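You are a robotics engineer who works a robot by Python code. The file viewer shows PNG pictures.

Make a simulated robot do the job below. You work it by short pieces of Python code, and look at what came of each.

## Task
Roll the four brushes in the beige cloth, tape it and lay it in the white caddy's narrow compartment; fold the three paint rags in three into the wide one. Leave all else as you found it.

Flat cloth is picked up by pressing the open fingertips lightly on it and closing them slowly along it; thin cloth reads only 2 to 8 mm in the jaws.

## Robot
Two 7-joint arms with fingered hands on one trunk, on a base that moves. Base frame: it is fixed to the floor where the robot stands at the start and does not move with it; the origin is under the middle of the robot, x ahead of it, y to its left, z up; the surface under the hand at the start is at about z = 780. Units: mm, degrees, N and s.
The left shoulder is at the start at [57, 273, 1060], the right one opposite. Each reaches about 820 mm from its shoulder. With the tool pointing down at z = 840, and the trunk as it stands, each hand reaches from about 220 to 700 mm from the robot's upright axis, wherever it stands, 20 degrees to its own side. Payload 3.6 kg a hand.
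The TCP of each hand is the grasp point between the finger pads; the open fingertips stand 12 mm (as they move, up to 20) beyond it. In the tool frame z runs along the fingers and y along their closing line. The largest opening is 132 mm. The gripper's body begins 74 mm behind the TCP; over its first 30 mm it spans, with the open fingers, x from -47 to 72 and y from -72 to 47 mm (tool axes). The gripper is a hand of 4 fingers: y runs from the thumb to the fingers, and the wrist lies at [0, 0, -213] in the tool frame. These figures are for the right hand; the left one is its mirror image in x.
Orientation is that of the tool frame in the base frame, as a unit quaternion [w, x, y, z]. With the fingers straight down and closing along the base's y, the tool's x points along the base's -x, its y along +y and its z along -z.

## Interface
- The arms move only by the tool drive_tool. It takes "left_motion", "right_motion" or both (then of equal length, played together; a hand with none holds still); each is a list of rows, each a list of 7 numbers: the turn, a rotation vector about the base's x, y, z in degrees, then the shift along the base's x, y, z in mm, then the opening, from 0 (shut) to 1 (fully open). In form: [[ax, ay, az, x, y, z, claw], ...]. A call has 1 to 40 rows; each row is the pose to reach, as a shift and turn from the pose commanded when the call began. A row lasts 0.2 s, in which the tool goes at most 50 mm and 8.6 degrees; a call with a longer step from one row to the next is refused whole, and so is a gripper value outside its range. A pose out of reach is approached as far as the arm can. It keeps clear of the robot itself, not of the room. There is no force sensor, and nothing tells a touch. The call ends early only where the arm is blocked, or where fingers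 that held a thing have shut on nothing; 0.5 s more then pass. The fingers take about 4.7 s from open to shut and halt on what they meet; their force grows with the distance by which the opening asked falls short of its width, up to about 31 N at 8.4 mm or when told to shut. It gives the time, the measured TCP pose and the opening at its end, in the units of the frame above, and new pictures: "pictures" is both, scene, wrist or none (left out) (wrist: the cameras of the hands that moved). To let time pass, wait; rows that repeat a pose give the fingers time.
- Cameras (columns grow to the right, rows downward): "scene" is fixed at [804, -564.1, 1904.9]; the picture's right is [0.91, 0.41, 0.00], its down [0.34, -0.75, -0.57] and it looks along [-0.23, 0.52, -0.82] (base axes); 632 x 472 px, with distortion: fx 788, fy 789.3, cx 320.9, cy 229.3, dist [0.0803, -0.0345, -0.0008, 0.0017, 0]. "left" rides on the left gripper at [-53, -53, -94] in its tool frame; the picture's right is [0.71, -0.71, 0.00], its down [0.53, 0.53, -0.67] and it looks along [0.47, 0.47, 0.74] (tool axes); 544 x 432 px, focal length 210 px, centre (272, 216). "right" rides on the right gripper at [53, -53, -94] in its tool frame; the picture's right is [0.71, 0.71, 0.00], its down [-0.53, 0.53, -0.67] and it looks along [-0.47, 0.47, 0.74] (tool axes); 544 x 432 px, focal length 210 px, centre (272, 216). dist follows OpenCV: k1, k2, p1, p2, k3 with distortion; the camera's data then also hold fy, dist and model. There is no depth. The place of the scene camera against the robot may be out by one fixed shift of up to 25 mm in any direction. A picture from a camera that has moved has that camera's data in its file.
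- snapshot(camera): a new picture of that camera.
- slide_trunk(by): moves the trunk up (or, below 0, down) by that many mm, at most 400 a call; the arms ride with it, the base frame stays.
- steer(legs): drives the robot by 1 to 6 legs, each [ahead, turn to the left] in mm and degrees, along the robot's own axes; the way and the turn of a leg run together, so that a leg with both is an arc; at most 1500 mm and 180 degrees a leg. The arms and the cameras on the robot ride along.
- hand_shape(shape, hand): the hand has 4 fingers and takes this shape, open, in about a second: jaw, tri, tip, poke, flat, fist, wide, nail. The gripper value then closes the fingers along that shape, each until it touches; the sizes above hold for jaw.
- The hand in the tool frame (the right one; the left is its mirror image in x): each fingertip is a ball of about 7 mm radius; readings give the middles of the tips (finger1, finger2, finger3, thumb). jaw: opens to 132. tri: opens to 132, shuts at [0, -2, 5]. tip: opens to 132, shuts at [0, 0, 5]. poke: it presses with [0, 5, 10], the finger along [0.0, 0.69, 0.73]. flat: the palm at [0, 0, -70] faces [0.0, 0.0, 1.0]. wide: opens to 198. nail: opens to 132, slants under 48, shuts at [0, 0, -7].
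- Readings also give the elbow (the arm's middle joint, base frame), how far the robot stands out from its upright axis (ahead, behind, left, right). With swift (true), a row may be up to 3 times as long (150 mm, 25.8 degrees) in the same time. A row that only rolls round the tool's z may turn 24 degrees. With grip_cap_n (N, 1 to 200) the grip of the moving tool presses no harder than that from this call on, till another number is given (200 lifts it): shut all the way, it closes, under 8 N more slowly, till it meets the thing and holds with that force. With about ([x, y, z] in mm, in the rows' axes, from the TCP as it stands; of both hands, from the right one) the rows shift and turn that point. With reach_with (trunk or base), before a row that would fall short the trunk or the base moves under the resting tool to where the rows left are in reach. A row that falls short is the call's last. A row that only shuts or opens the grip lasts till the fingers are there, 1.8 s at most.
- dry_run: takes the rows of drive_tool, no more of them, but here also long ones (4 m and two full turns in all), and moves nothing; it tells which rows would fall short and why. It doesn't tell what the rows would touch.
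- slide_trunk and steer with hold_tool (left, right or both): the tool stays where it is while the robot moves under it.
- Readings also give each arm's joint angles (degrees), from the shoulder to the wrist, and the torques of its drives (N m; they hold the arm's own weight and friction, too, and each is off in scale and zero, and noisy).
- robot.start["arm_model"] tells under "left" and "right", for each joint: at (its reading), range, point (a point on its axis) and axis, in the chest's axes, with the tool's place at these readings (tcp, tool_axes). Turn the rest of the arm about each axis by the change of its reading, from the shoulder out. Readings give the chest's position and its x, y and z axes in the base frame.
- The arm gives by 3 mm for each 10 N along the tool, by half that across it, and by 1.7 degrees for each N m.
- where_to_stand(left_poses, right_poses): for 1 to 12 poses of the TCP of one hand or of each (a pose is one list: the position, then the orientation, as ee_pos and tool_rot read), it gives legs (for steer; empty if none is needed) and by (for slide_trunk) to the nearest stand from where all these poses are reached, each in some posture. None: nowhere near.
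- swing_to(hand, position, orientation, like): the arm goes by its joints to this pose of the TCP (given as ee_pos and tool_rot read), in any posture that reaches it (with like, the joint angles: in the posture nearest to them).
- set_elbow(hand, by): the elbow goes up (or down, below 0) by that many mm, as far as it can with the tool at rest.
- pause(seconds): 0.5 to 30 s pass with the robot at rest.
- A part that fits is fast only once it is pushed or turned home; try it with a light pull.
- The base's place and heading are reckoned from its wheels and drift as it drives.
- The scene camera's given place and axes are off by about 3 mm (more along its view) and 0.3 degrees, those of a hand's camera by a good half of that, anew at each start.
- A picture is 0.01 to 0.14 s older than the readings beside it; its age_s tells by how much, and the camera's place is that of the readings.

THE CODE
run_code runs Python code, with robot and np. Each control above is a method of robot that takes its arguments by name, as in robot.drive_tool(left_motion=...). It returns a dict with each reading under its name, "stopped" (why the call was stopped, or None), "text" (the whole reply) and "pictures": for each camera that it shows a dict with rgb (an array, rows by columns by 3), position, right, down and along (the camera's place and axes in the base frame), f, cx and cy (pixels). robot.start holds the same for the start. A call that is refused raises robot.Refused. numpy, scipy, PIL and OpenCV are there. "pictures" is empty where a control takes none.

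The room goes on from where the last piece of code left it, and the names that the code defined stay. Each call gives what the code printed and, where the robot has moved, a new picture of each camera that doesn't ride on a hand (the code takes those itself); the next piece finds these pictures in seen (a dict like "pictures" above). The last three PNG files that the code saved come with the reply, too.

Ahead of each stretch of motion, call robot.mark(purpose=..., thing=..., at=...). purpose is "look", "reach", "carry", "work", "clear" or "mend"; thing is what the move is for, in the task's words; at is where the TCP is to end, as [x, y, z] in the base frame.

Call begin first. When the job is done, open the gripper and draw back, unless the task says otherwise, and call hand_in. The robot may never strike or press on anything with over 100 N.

Request:
begin()

```text
The code runs in /workdir/runs/start0.
t: 0.0
left_ee_pos: [376.9, 236.7, 1086.2]
left_tool_rot: [0.003, -0.002, 1.0, 0.001]
left_width: 131.8
left_shape: jaw
left_fingertips: [[-73.2, 0.6, 5.0], [1.3, 73.2, 4.7], [72.9, 0.0, 4.6], [-0.3, -72.9, 5.4]]
left_joint angles: [132.1, 74.8, -89.9, 108.0, -51.1, 97.8, -29.2]
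left_joint torques: [9.27, -1.04, 4.39, -2.93, 0.15, -0.04, 0.14]
left_elbow: [216.1, 472.0, 1242.9]
right_ee_pos: [505.4, -124.5, 1017.1]
right_tool_rot: [0.001, -0.003, 1.0, 0.001]
right_width: 131.8
right_shape: jaw
right_fingertips: [[71.5, 0.4, 4.9], [-0.2, 72.1, 5.2], [-72.8, -0.7, 5.0], [-0.5, -73.0, 5.2]]
right_joint angles: [113.2, 45.1, -78.1, 78.8, 112.1, -98.1, -31.1]
right_joint torques: [17.25, 4.85, 3.94, -1.31, 0.06, -0.01, 0.06]
right_elbow: [335.0, -354.8, 1179.9]
trunk travel left (down, up): [-307.0, 369.0]
robot x, y, heading: [0.5, 0.4, 0.1]
stands out: [590.0, 250.0, 540.0, 420.0]
chest position: [20.0, -0.1, 1029.8]
chest axes: [[0.9958, 0.0, -0.0912], [0.0, 1.0, 0.0], [0.0912, 0.0, 0.9958]]
at 0 s; pictures: scene
```

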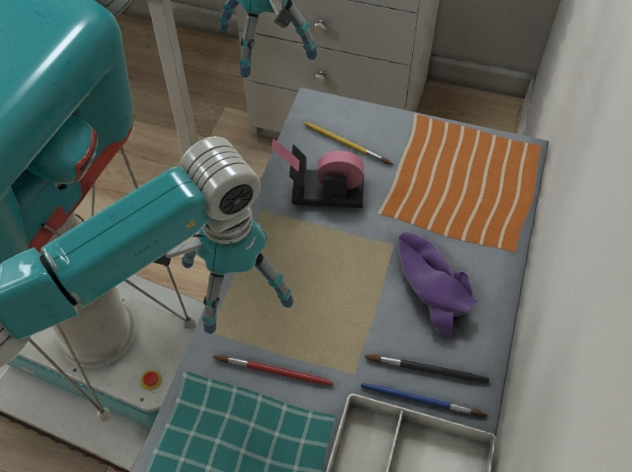

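```python
import pickle, json
from PIL import Image
print(robot.start.keys())
for k,v in robot.start.items():
    if k not in('pictures','text'): print(k, v)
P={}
for c in ['scene','left','right']:
    r=robot.snapshot(camera=c)
    p=r['pictures'][c]; P[c]=p
    print(c,{k:v for k,v in p.items() if k!='rgb'})
    im=Image.fromarray(p['rgb']); im=im.resize((im.width*2,im.height*2),Image.LANCZOS); im.save(f'{c}0.png')
```

```text
dict_keys(['stopped', 'text', 't', 'left_ee_pos', 'left_tool_rot', 'left_width', 'left_shape', 'left_fingertips', 'left_joint angles', 'left_joint torques', 'left_elbow', 'right_ee_pos', 'right_tool_rot', 'right_width', 'right_shape', 'right_fingertips', 'right_joint angles', 'right_joint torques', 'right_elbow', 'trunk travel left (down, up)', 'robot x, y, heading', 'stands out', 'chest position', 'chest axes', 'pictures', 'arm_model'])
stopped None
t 0.0
left_ee_pos [376.9, 236.7, 1086.2]
left_tool_rot [0.003, -0.002, 1.0, 0.001]
left_width 131.8
left_shape jaw
left_fingertips [[-73.2, 0.6, 5.0], [1.3, 73.2, 4.7], [72.9, 0.0, 4.6], [-0.3, -72.9, 5.4]]
left_joint angles [132.1, 74.8, -89.9, 108.0, -51.1, 97.8, -29.2]
left_joint torques [9.27, -1.04, 4.39, -2.93, 0.15, -0.04, 0.14]
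left_elbow [216.1, 472.0, 1242.9]
right_ee_pos [505.4, -124.5, 1017.1]
right_tool_rot [0.001, -0.003, 1.0, 0.001]
right_width 131.8
right_shape jaw
right_fingertips [[71.5, 0.4, 4.9], [-0.2, 72.1, 5.2], [-72.8, -0.7, 5.0], [-0.5, -73.0, 5.2]]
right_joint angles [113.2, 45.1, -78.1, 78.8, 112.1, -98.1, -31.1]
right_joint torques [17.25, 4.85, 3.94, -1.31, 0.06, -0.01, 0.06]
right_elbow [335.0, -354.8, 1179.9]
trunk travel left (down, up) [-307.0, 369.0]
robot x, y, heading [0.5, 0.4, 0.1]
stands out [590.0, 250.0, 540.0, 420.0]
chest position [20.0, -0.1, 1029.8]
chest axes [[0.9958, 0.0, -0.0912], [0.0, 1.0, 0.0], [0.0912, 0.0, 0.9958]]
arm_model {'left': {'at': [132.1, 74.81, -89.88, 108.04, -51.14, 97.85, -29.23], 'range': [[-66.0, 170.0], [-23.0, 147.0], [-147.0, 147.0], [2.0, 144.0], [-164.0, 164.0], [-115.0, 115.0], [-172.0, 172.0]], 'point': [[18.9, 214.6, 1.4], [33.8, 272.7, 33.5], [70.9, 338.3, 89.0], [175.8, 471.5, 229.7], [235.8, 405.3, 266.4], [328.1, 236.3, 302.1], [333.6, 236.4, 247.4]], 'axis': [[0.0003, -0.9553, -0.2955], [-0.6711, -0.2193, 0.7082], [-0.3967, -0.7008, -0.5929], [0.6723, 0.2179, -0.7074], [-0.4713, 0.863, -0.1821], [0.8663, 0.4917, 0.0879], [-0.0995, -0.0026, 0.995]], 'slides': [False, False, False, False, False, False, False], 'tcp': [349.3, 236.8, 90.3], 'tool_axes': [[-0.995, -0.004, -0.0995], [-0.0042, 1.0, 0.0022], [0.0995, 0.0026, -0.995]]}, 'right': {'at': [113.17, 45.1, -78.07, 78.76, 112.14, -98.08, -31.05], 'range': [[-66.0, 170.0], [-23.0, 147.0], [-147.0, 147.0], [2.0, 144.0], [-164.0, 164.0], [-115.0, 115.0], [-172.0, 172.0]], 'point': [[18.9, -214.6, 1.4], [37.3, -274.4, 28.2], [113.3, -306.6, 72.3], [300.6, -354.5, 178.1], [367.1, -291.3, 208.4], [463.3, -124.8, 245.4], [468.5, -124.7, 190.6]], 'axis': [[-0.0003, -0.9553, 0.2955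], [0.3944, -0.2717, -0.8779], [0.8119, -0.3444, 0.4713], [-0.4748, 0.08, 0.8764], [0.4913, 0.8504, 0.1885], [0.8553, -0.5119, 0.08], [0.0939, 0.0012, -0.9956]], 'slides': [False, False, False, False, False, False, False], 'tcp': [483.3, -124.5, 33.4], 'tool_axes': [[-0.9956, -0.0046, -0.0939], [-0.0047, 1.0, 0.0008], [0.0939, 0.0012, -0.9956]]}}
scene {'position': array([ 804. , -564.1, 1904.9]), 'right': array([0.9124, 0.4093, 0.    ]), 'down': array([ 0.3364, -0.7498, -0.5698]), 'along': array([-0.2332,  0.5199, -0.8218]), 'f': 788.0, 'cx': 320.9, 'cy': 229.3, 'fy': 789.3, 'dist': array([ 0.0803, -0.0345, -0.0008,  0.0017,  0.    ]), 'model': 'radial', 'age_s': 0.083}
left {'position': array([ 430. ,  184.4, 1180.5]), 'right': array([-0.7036, -0.7107, -0.0049]), 'down': array([-0.5323,  0.5223,  0.6664]), 'along': array([-0.471 ,  0.4714, -0.7456]), 'f': 210.3, 'cx': 272.0, 'cy': 216.0, 'age_s': 0.102}
right {'position': array([ 453.2, -178.8, 1110.4]), 'right': array([-7.110e-01,  7.032e-01,  5.000e-04]), 'down': array([0.5233, 0.5286, 0.6683]), 'along': array([ 0.4697,  0.4755, -0.7438]), 'f': 210.3, 'cx': 272.0, 'cy': 216.0, 'age_s': 0.095}
at 0 s; pictures: scene0.png, left0.png, right0.png
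```

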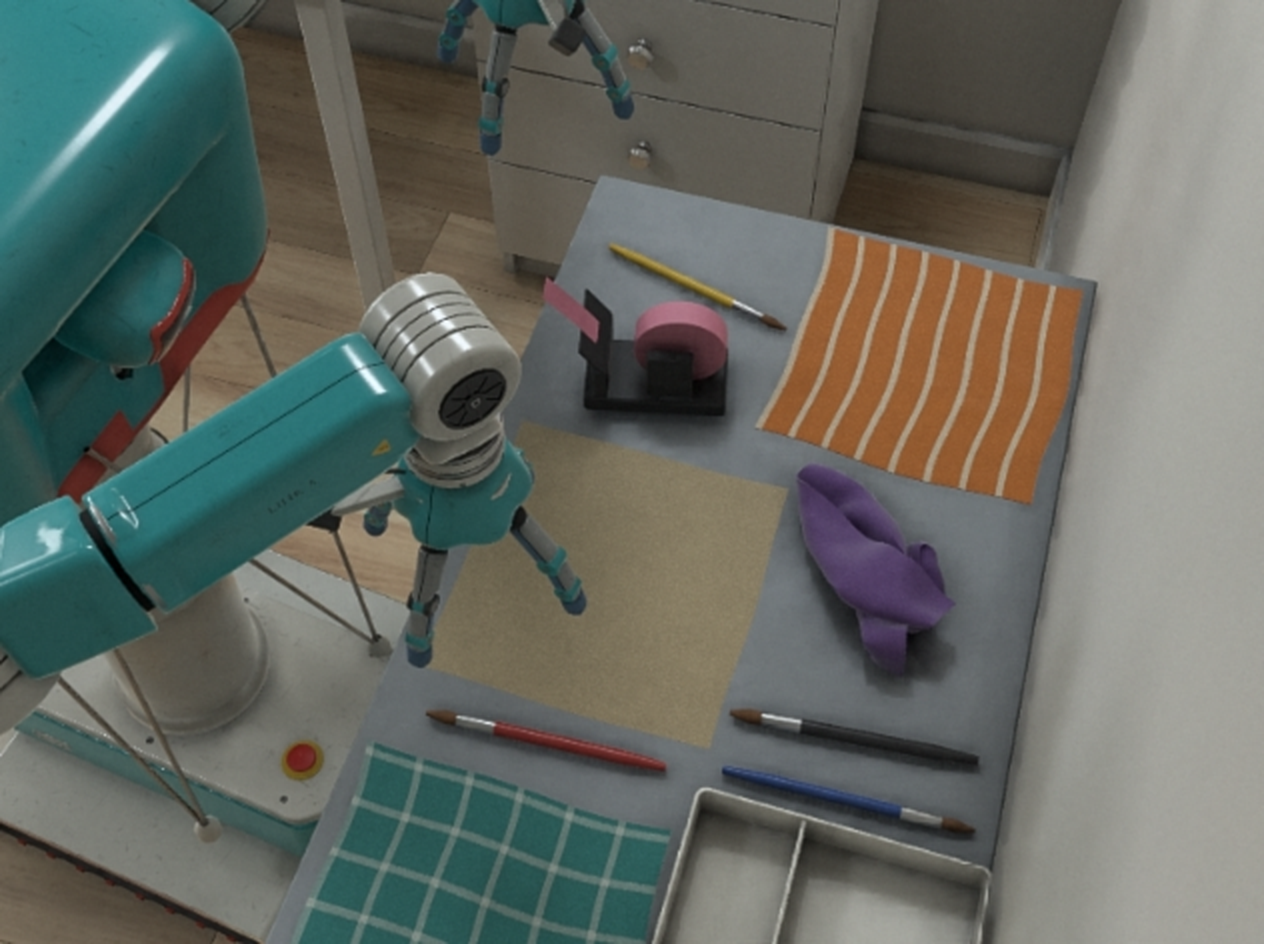

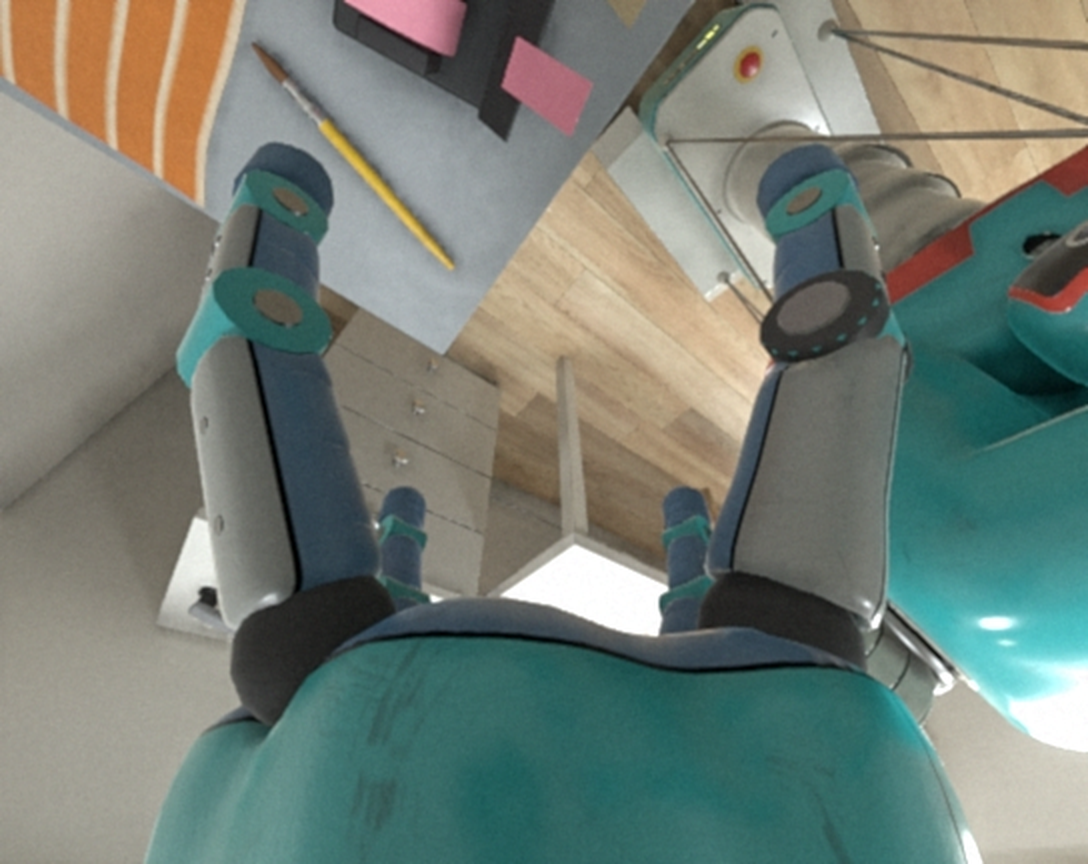

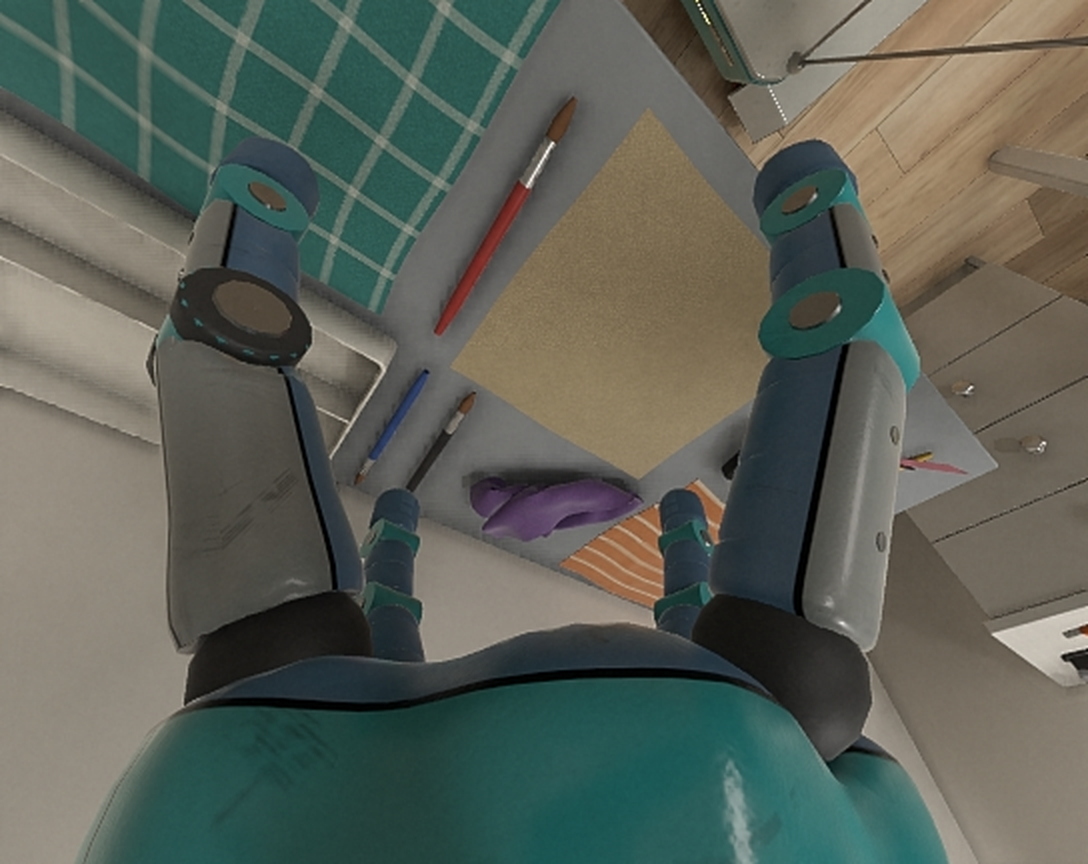

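```python
import cv2
from PIL import ImageDraw
from scipy.spatial.transform import Rotation as Rot
def camR(p): return np.array([p['right'],p['down'],p['along']],float)
def proj(p,X):
    X=np.asarray(X,float); sh=X.shape[:-1]
    Y=(X.reshape(-1,3)-np.asarray(p['position']))@camR(p).T
    z=np.where(Y[:,2]>1e-3,Y[:,2],np.nan)
    x=Y[:,0]/z; y=Y[:,1]/z
    if p.get('dist') is not None:
        k1,k2,p1,p2,k3=p['dist']; r2=x*x+y*y
        rad=1+k1*r2+k2*r2**2+k3*r2**3
        x,y=x*rad+2*p1*x*y+p2*(r2+2*x*x), y*rad+p1*(r2+2*y*y)+2*p2*x*y
        x=np.where(r2<1,x,np.nan)
    return np.stack([p['f']*x+p['cx'],p.get('fy',p['f'])*y+p['cy']],-1).reshape(sh+(2,))
def ray(p,u,v):
    x=(u-p['cx'])/p['f']; y=(v-p['cy'])/p.get('fy',p['f'])
    if p.get('dist') is not None:
        K=np.array([[p['f'],0,p['cx']],[0,p['fy'],p['cy']],[0,0,1]])
        x,y=cv2.undistortPoints(np.array([[[u,v]]],float),K,np.array(p['dist']))[0,0]
    d=np.array([x,y,1])@camR(p); return d/np.linalg.norm(d)
def back(p,u,v,z=780):
    d=ray(p,u,v); o=np.asarray(p['position']); return o+d*(z-o[2])/d[2]
def tri(obs):
    A=np.zeros((3,3)); b=np.zeros(3)
    for p,u,v in obs:
        d=ray(p,u,v); M=np.eye(3)-np.outer(d,d); A+=M; b+=M@np.asarray(p['position'])
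    X=np.linalg.solve(A,b)
    err=[float(np.linalg.norm(np.cross(X-np.asarray(p['position']),ray(p,u,v)))) for p,u,v in obs]
    return X.round(1),np.round(err,1)
def ortho(p,x0,x1,y0,y1,z=780,s=1.0,grid=50,name=None,gain=1.0):
    # picture: up = +x, left = +y
    xs=np.arange(x1,x0,-1/s); ys=np.arange(y1,y0,-1/s)
    X,Y=np.meshgrid(xs,ys,indexing='ij')
    uv=proj(p,np.stack([X,Y,np.full_like(X,z)],-1)); uv=np.nan_to_num(uv,nan=-1000).astype(np.float32)
    im=cv2.remap(p['rgb'],uv[...,0],uv[...,1],cv2.INTER_CUBIC)
    im=np.clip(im.astype(float)*gain,0,255).astype(np.uint8)
    I=Image.fromarray(im); 
    if grid:
        d=ImageDraw.Draw(I,'RGBA')
        for x in range(int(np.ceil(x0/grid))*grid,int(x1)+1,grid):
            d.line([(0,(x1-x)*s),(I.width,(x1-x)*s)],fill=(255,255,255,70)); d.text((2,(x1-x)*s),str(x),fill=(255,255,0,255))
        for y in range(int(np.ceil(y0/grid))*grid,int(y1)+1,grid):
            d.line([((y1-y)*s,0),((y1-y)*s,I.height)],fill=(255,255,255,70)); d.text(((y1-y)*s+2,2),str(y),fill=(255,255,0,255))
    if name: I.save(name)
    return I
def crop(p,u0,v0,u1,v1,k=5,name='crop.png',gain=1.0,tick=20):
    a=np.clip(p['rgb'][v0:v1,u0:u1].astype(float)*gain,0,255).astype(np.uint8)
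    I=Image.fromarray(a).resize(((u1-u0)*k,(v1-v0)*k),Image.BICUBIC)
    d=ImageDraw.Draw(I,'RGBA')
    if tick:
      for u in range(int(np.ceil(u0/tick))*tick,u1,tick):
        d.line([((u-u0+.5)*k,0),((u-u0+.5)*k,8)],fill=(255,255,0,255)); d.text(((u-u0+.5)*k+2,8),str(u),fill=(255,255,0,255))
      for v in range(int(np.ceil(v0/tick))*tick,v1,tick):
        d.line([(0,(v-v0+.5)*k),(8,(v-v0+.5)*k)],fill=(255,255,0,255)); d.text((10,(v-v0+.5)*k-4),str(v),fill=(255,255,0,255))
    if name: I.save(name)
    return I
P0=dict(P)
ortho(P['scene'],300,950,-600,550,s=1.2,name='o_scene.png',gain=1.3)
ortho(P['right'],300,950,-600,550,s=1.2,name='o_right.png',gain=1.3)
ortho(P['left'],300,950,-600,550,s=1.2,name='o_left.png')
```

```text
at 0 s; pictures: o_scene.png, o_right.png, o_left.png
```

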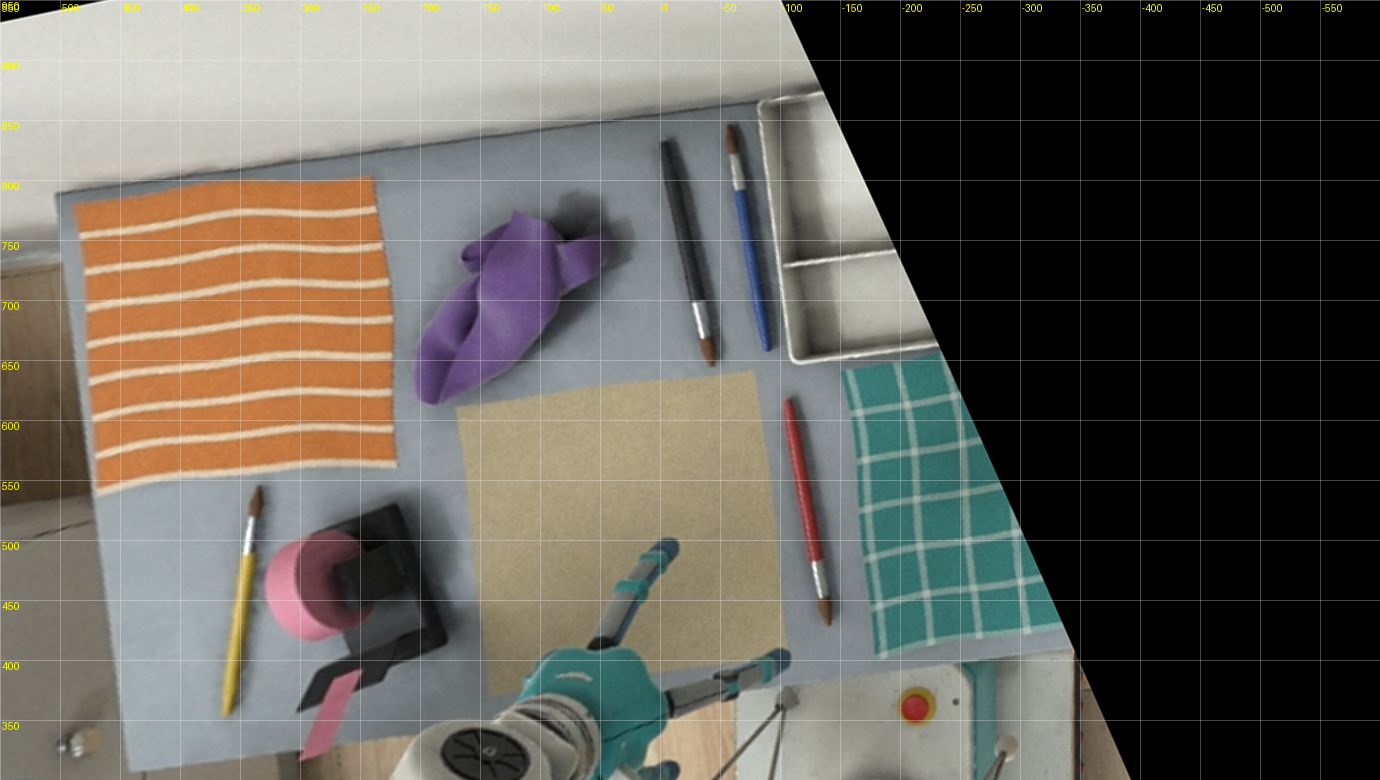

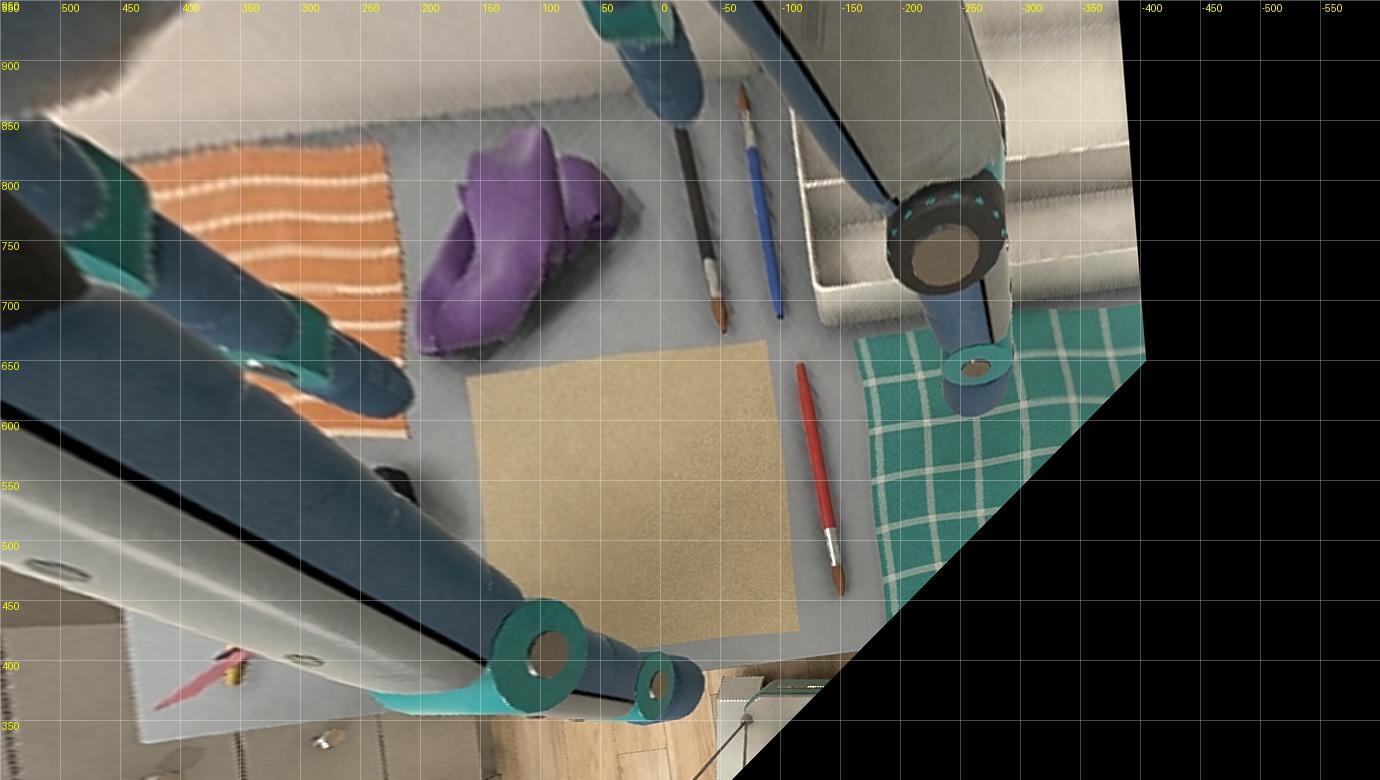

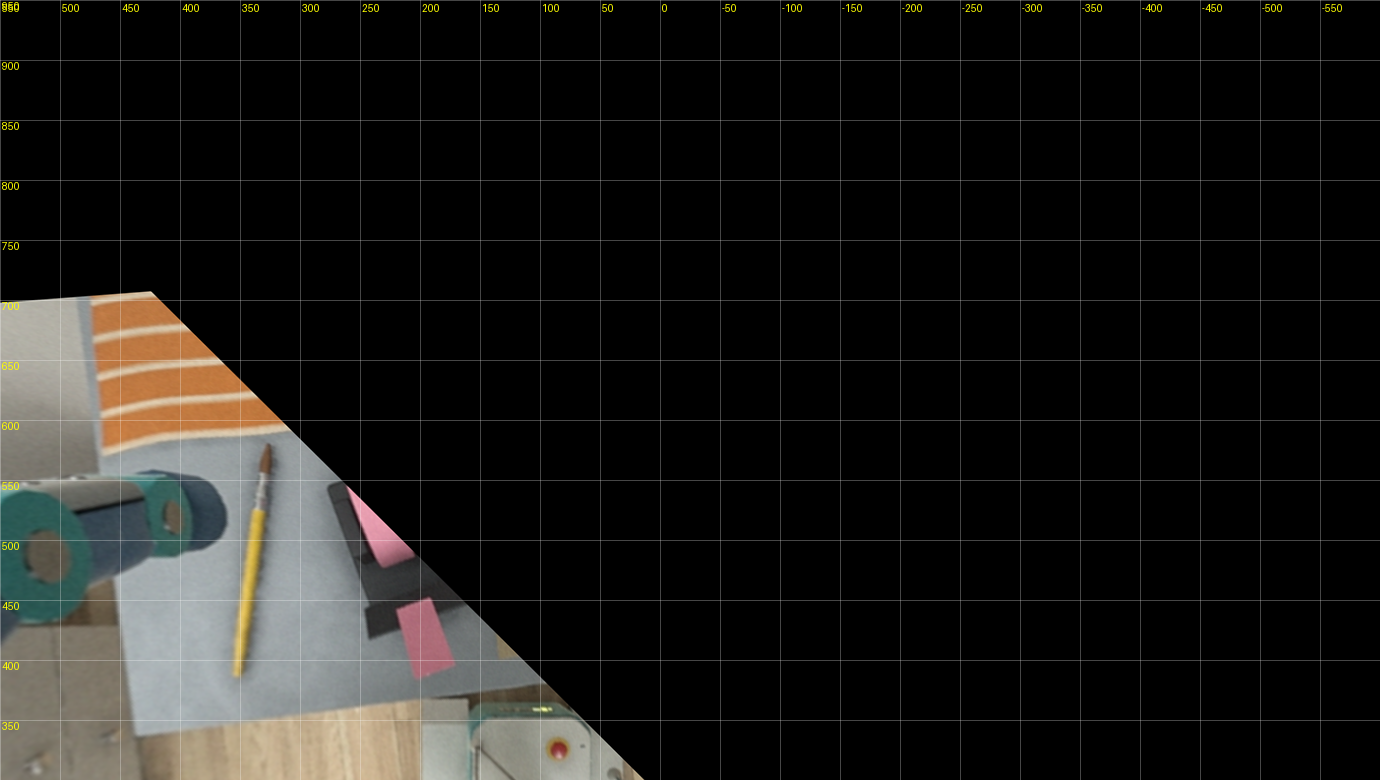

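```python
crop(P['scene'],255,100,415,230,k=8,name='c1.png',gain=1.6)
crop(P['scene'],380,215,500,350,k=8,name='c2.png',gain=1.6)
crop(P['left'],100,0,340,190,k=5,name='c3.png',gain=1.2)
```

```text
at 0 s; pictures: c1.png, c2.png, c3.png
```

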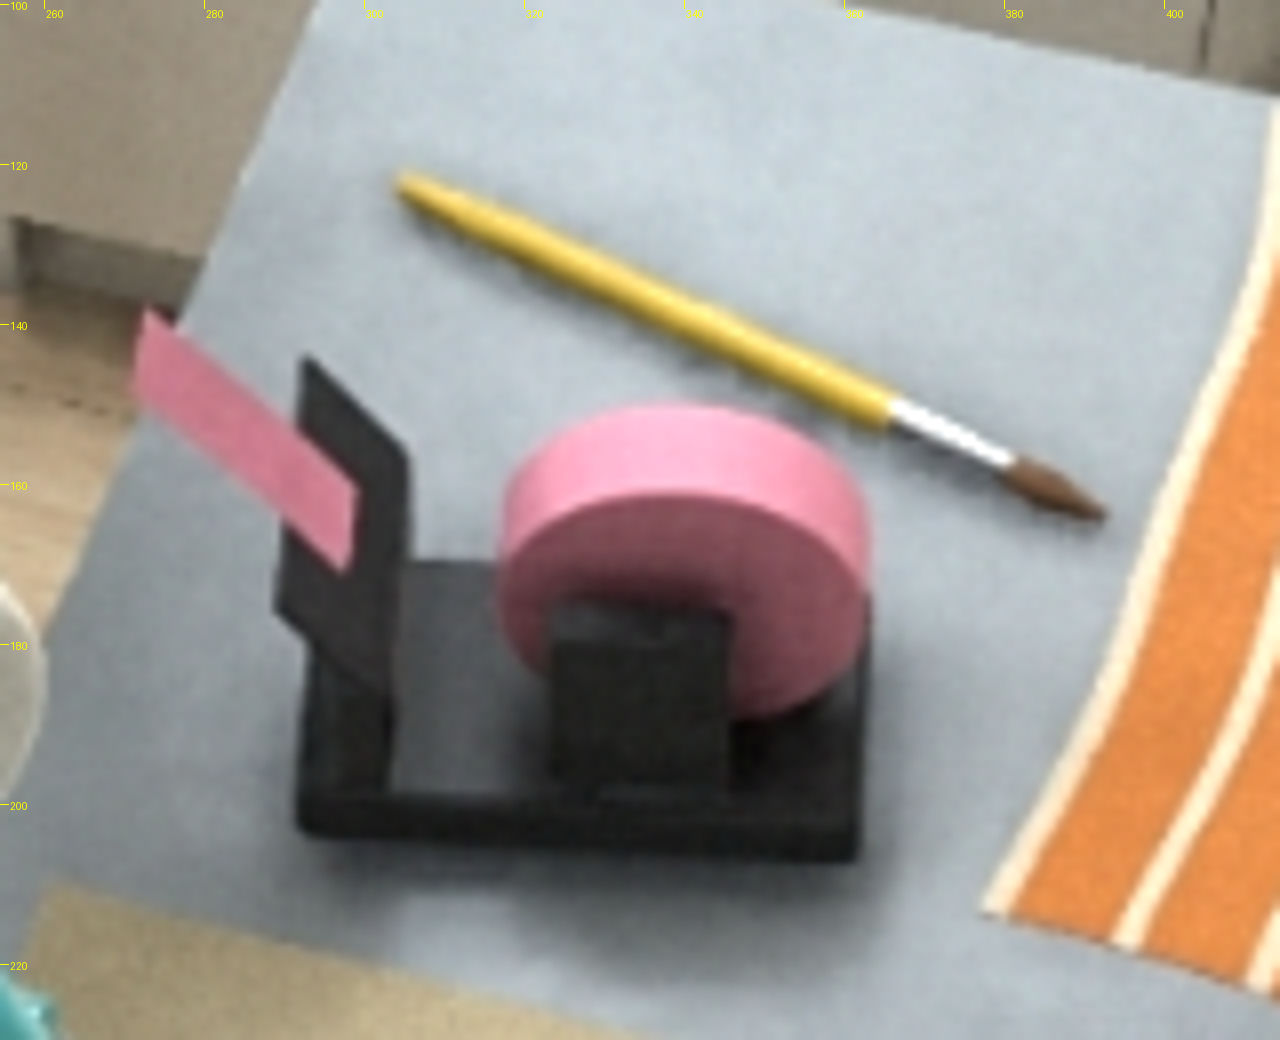

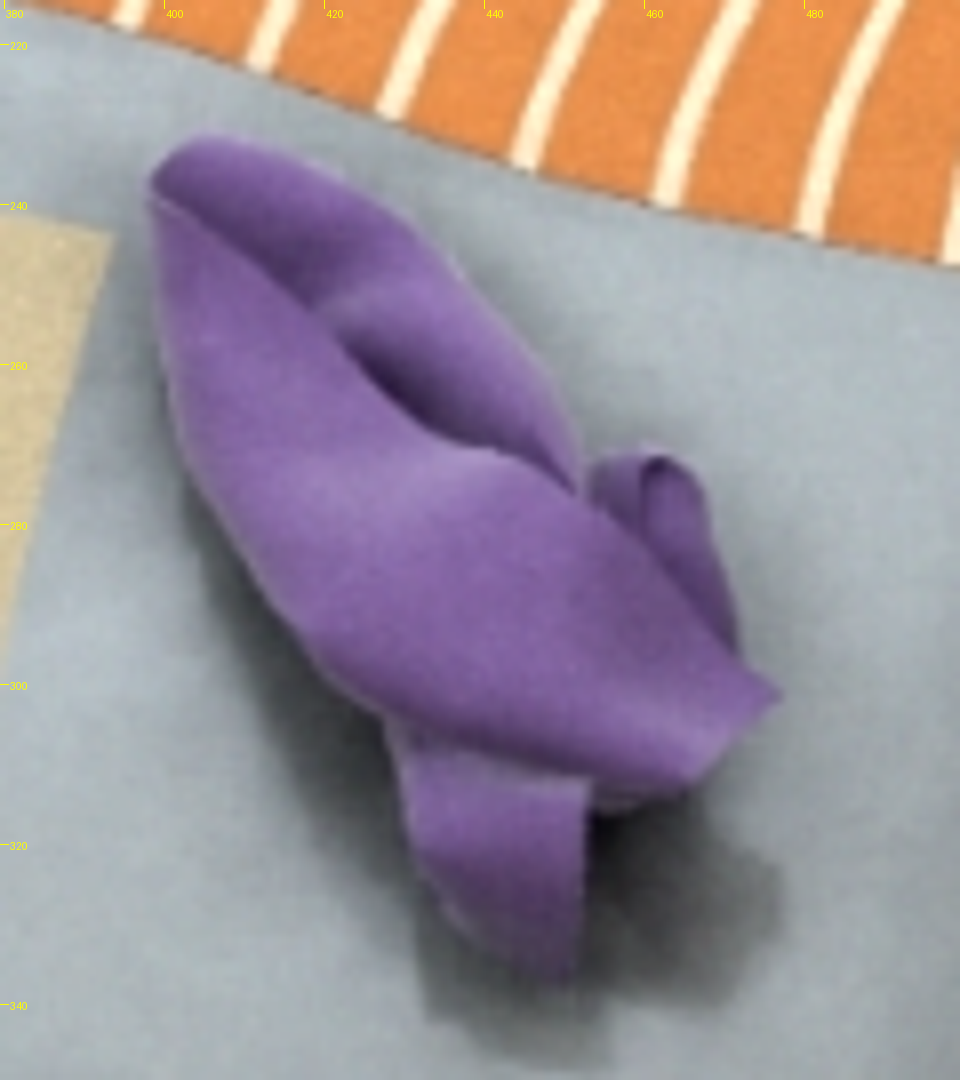

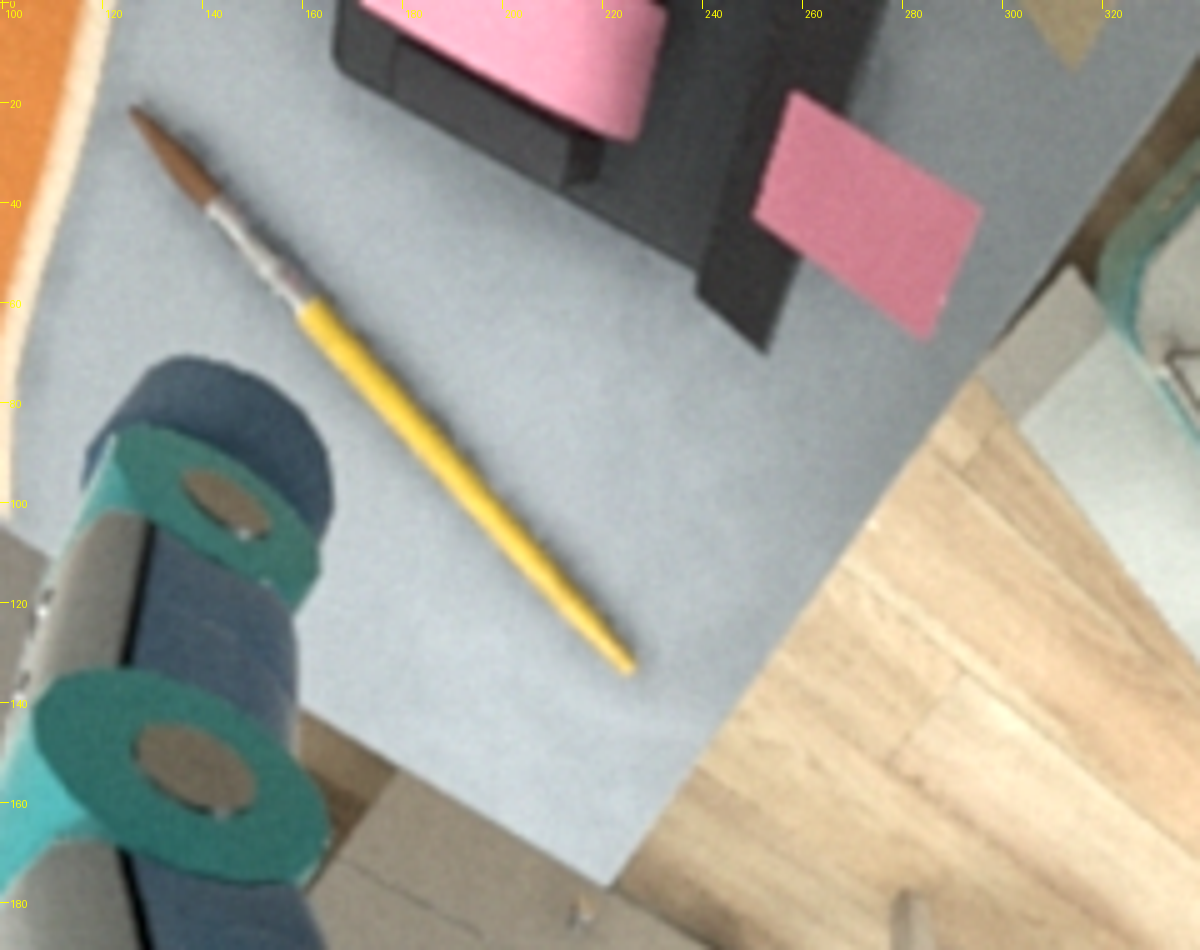

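```python
crop(P['scene'],170,330,510,472,k=4,name='c1.png',gain=1.4)
crop(P['right'],150,30,390,280,k=5,name='c2.png',gain=1.5)
crop(P['right'],430,190,520,260,k=10,name='c3.png',gain=1.5)
```

```text
at 0 s; pictures: c1.png, c2.png, c3.png
```

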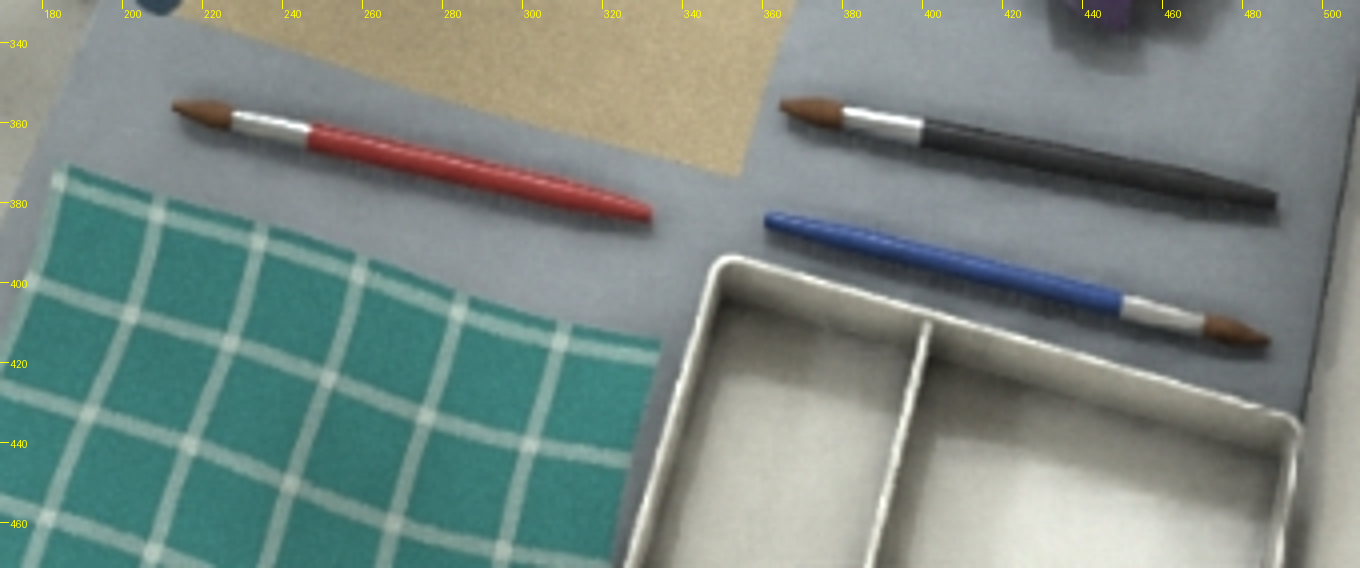

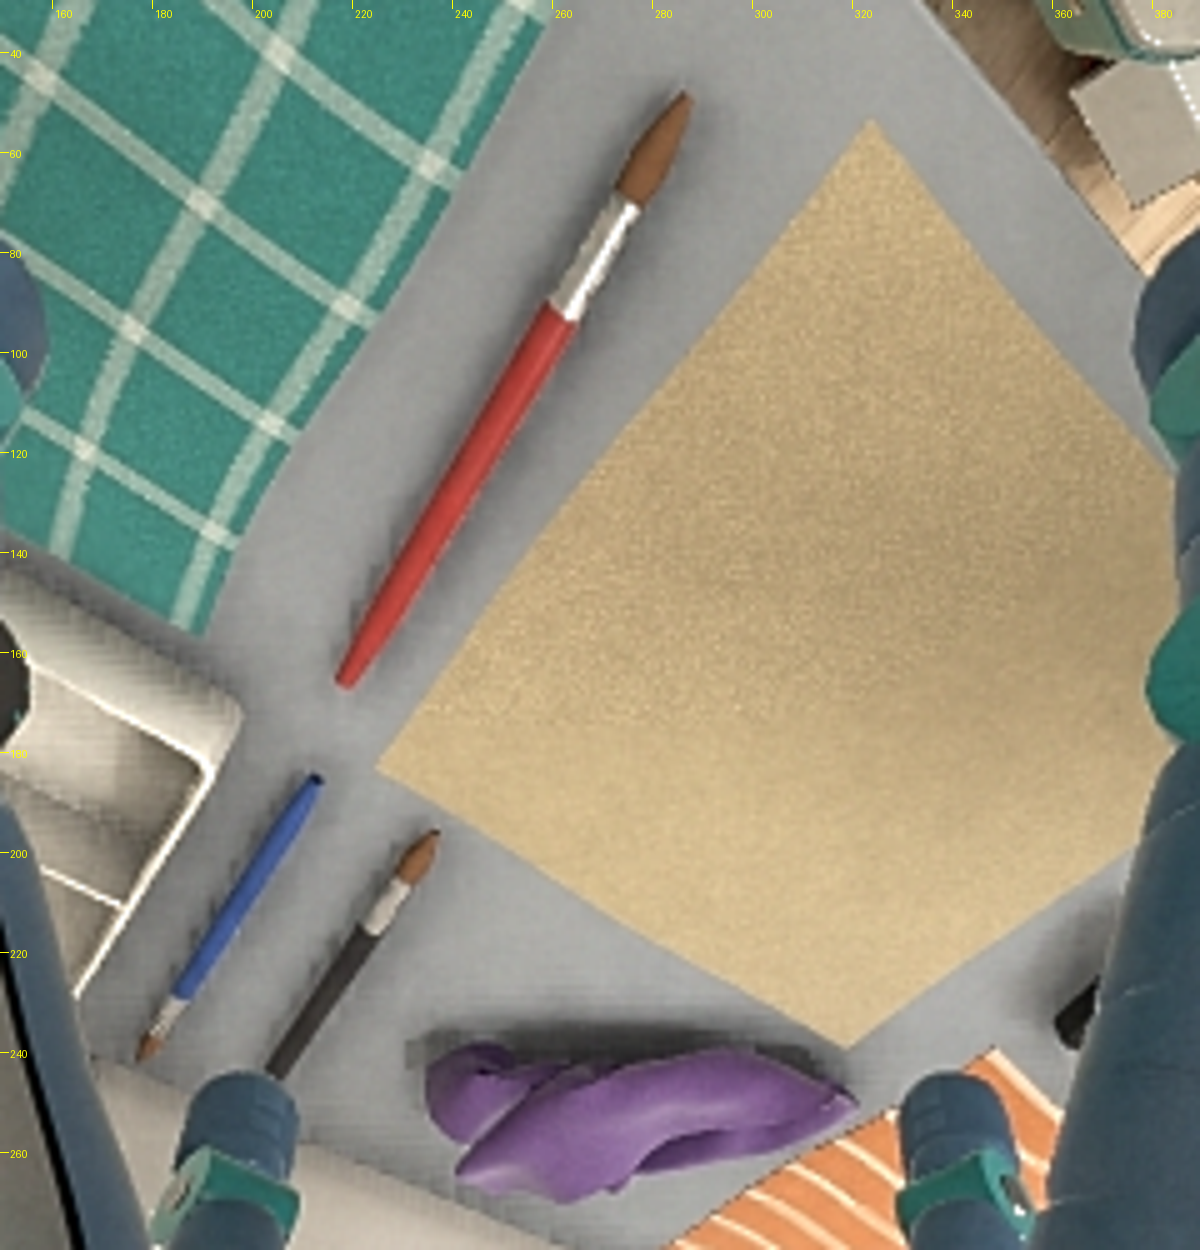

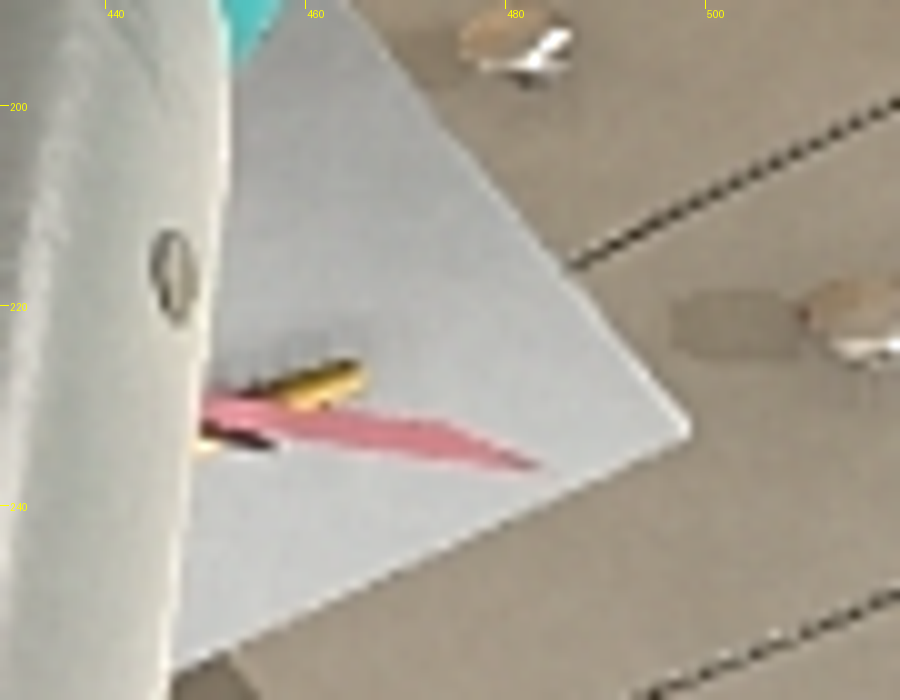

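```python
from scipy.optimize import least_squares
def cp(u0,v0,k,a,b): return (u0+a/k-.5, v0+b/k-.5)
S1=lambda a,b:cp(255,100,8,a,b); S2=lambda a,b:cp(380,215,8,a,b); S3=lambda a,b:cp(170,330,4,a,b)
L1=lambda a,b:cp(100,0,5,a,b); R1=lambda a,b:cp(150,30,5,a,b); R2=lambda a,b:cp(430,190,10,a,b)
pts={
 'yel_end':(5,{'scene':S1(398,183),'left':L1(630,668),'right':R2(365,375)}),
 'yel_tip':(5,{'scene':S1(1108,517),'left':L1(132,106)}),
 'yel_fer':(5,{'scene':S1(890,410),'left':L1(308,308)}),
 'tcorner':(0,{'scene':(300.3,87.7),'left':L1(607,886),'right':R2(695,432)}),
 'b_nl':(1,{'scene':S1(55,882),'left':L1(1075,72)}),
 'b_fl':(1,{'scene':S2(115,235),'right':R1(848,1049)}),
 'b_fr':(1,{'scene':S3(739,178),'right':R1(375,768)}),
 'red_tip':(6,{'scene':S3(172,106),'right':R1(688,92)}),
 'red_end':(6,{'scene':S3(653,214),'right':R1(342,686)}),
 'blue_end':(5,{'scene':S3(765,220),'right':R1(317,777)}),
 'blue_tip':(5,{'scene':S3(1270,341),'right':R1(140,1062)}),
 'blk_tip':(6,{'scene':S3(780,105),'right':R1(437,830)}),
 'g_fl':(1,{'scene':S3(661,339),'right':R1(203,638)}),
 'o_nr':(1,{'scene':S1(980,910),'right':R1(994,1048)}),
}
def adj(p,dx,dr):
    q=dict(p); q['position']=np.asarray(p['position'])+dx; R=Rot.from_rotvec(np.radians(dr))
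    for k in('right','down','along'): q[k]=R.apply(p[k])
    return q
names=list(pts)
def unpack(x):
    return {'scene':adj(P0['scene'],x[0:3],x[3:6]),'left':adj(P0['left'],x[6:9],x[9:12]),'right':adj(P0['right'],x[12:15],x[15:18])},x[18]
def res(x):
    C,zt=unpack(x); r=[]
    for i,n in enumerate(names):
        X=np.array([x[19+2*i],x[20+2*i],zt+pts[n][0]])
        for c,uv in pts[n][1].items(): r+=list((proj(C[c],X)-uv)/0.5)
    r+=list(x[0:3]/15)+list(x[3:6]/0.25)+list(x[6:9]/2.5)+list(x[9:12]/0.35)+list(x[12:15]/2.5)+list(x[15:18]/0.35)+[(zt-780)/5]
    return np.array(r)
x0=np.r_[np.zeros(18),780,np.concatenate([back(P0['scene'],*pts[n][1]['scene'])[:2] for n in names])]
s=least_squares(res,x0); print(s.x[:19].round(2), np.round(res(s.x),1))
C0,zt=unpack(s.x); SC=(s.x[0:3].copy(),s.x[3:6].copy())
for i,n in enumerate(names): print(n,s.x[19+2*i:21+2*i].round(1))
def scene():
    return adj(robot.snapshot(camera='scene')['pictures']['scene'],*SC)
for n,a,b in [('tape1',S1(147,310),L1(928,342)),('tape2',S1(131,392),L1(983,209)),('tape3',S1(358,490),L1(752,216)),('tape4',S1(346,572),L1(793,89)),('plate',S1(303,353),L1(767,355)),('plate2',S1(410,455),L1(696,293))]:
    print(n,tri([(C0['scene'],*a),(C0['left'],*b)]))
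for n,a,b in [('cad_rim',S3(718,258),R1(212,772)),('div',S3(929,320),R1(124,908)),('purp tip',S2(781,693),R1(456,1170)),('purp l',S2(150,195),R1(858,1104))]:
    print(n,tri([(C0['scene'],*a),(C0['right'],*b)]))
ortho(C0['scene'],300,950,-400,550,z=zt,s=1.5,name='o_scene.png',gain=1.3)
```

```text
[ 2.1620e+01 -7.7400e+00  2.7600e+00 -8.0000e-02 -7.0000e-02 -2.0000e-01
 -2.1800e+00 -3.8000e-01 -7.7000e-01 -1.3000e-01  2.4000e-01  1.9000e-01
  1.5800e+00  6.0000e-01 -1.0000e-01  1.7000e-01 -9.0000e-02 -1.3000e-01
  7.8317e+02] [ 0.9  0.4  0.5  0.8 -0.3 -0.7 -0.6 -0.7 -0.3 -0.3  1.2  0.9  0.7  0.6
 -0.8 -0.4 -0.5 -0.7  0.   0.4 -0.4 -0.4 -0.2 -0.3 -0.3 -0.1 -0.3  0.4
 -0.1 -0.2 -0.2  0.1 -0.  -0.1 -0.1 -0.   0.5  0.2  0.4 -0.5 -0.4 -0.2
 -0.4  0.5  0.3  0.1  0.3 -0.7 -0.5 -0.1 -0.4  0.7  0.2  0.2  0.3 -0.3
  0.2  0.5  0.6  0.2  1.4 -0.5  0.2 -0.3 -0.3 -0.8 -0.9 -0.2 -0.3 -0.4
  0.7  0.5  0.6  0.2 -0.   0.5 -0.3 -0.4  0.6]
yel_end [383.9 347.5]
yel_tip [572.9 321.4]
yel_fer [517.7 329.6]
tcorner [334.7 431.8]
b_nl [397.5 133.4]
b_fl [636.9 160.7]
b_fr [666.9 -87.7]
red_tip [ 455.5 -151.3]
red_end [ 644.  -116.8]
blue_end [ 682.8 -101.3]
blue_tip [870.9 -68.8]
blk_tip [670.2 -55.5]
g_fl [ 665.3 -158.9]
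o_nr [587.4 208.5]
tape1 (array([395.7, 196.9, 906.2]), array([0.6, 0.6]))
tape2 (array([403.9, 174.2, 908.1]), array([0., 0.]))
tape3 (array([436.7, 212.6, 850.2]), array([0.2, 0.2]))
tape4 (array([444.9, 189.1, 852.8]), array([0.3, 0.3]))
plate (array([416.5, 228.3, 869. ]), array([0.1, 0.1]))
plate2 (array([437.5, 236.3, 836.3]), array([0.3, 0.3]))
cad_rim (array([ 678. , -136.1,  824.8]), array([1.2, 1.2]))
div (array([ 755.8, -126.2,  821.1]), array([0.2, 0.2]))
purp tip (array([802.8,  77.5, 819.1]), array([10.9, 10.9]))
purp l (array([641.9, 162. , 809.1]), array([4.7, 4.7]))
at 0 s; pictures: o_scene.png
```

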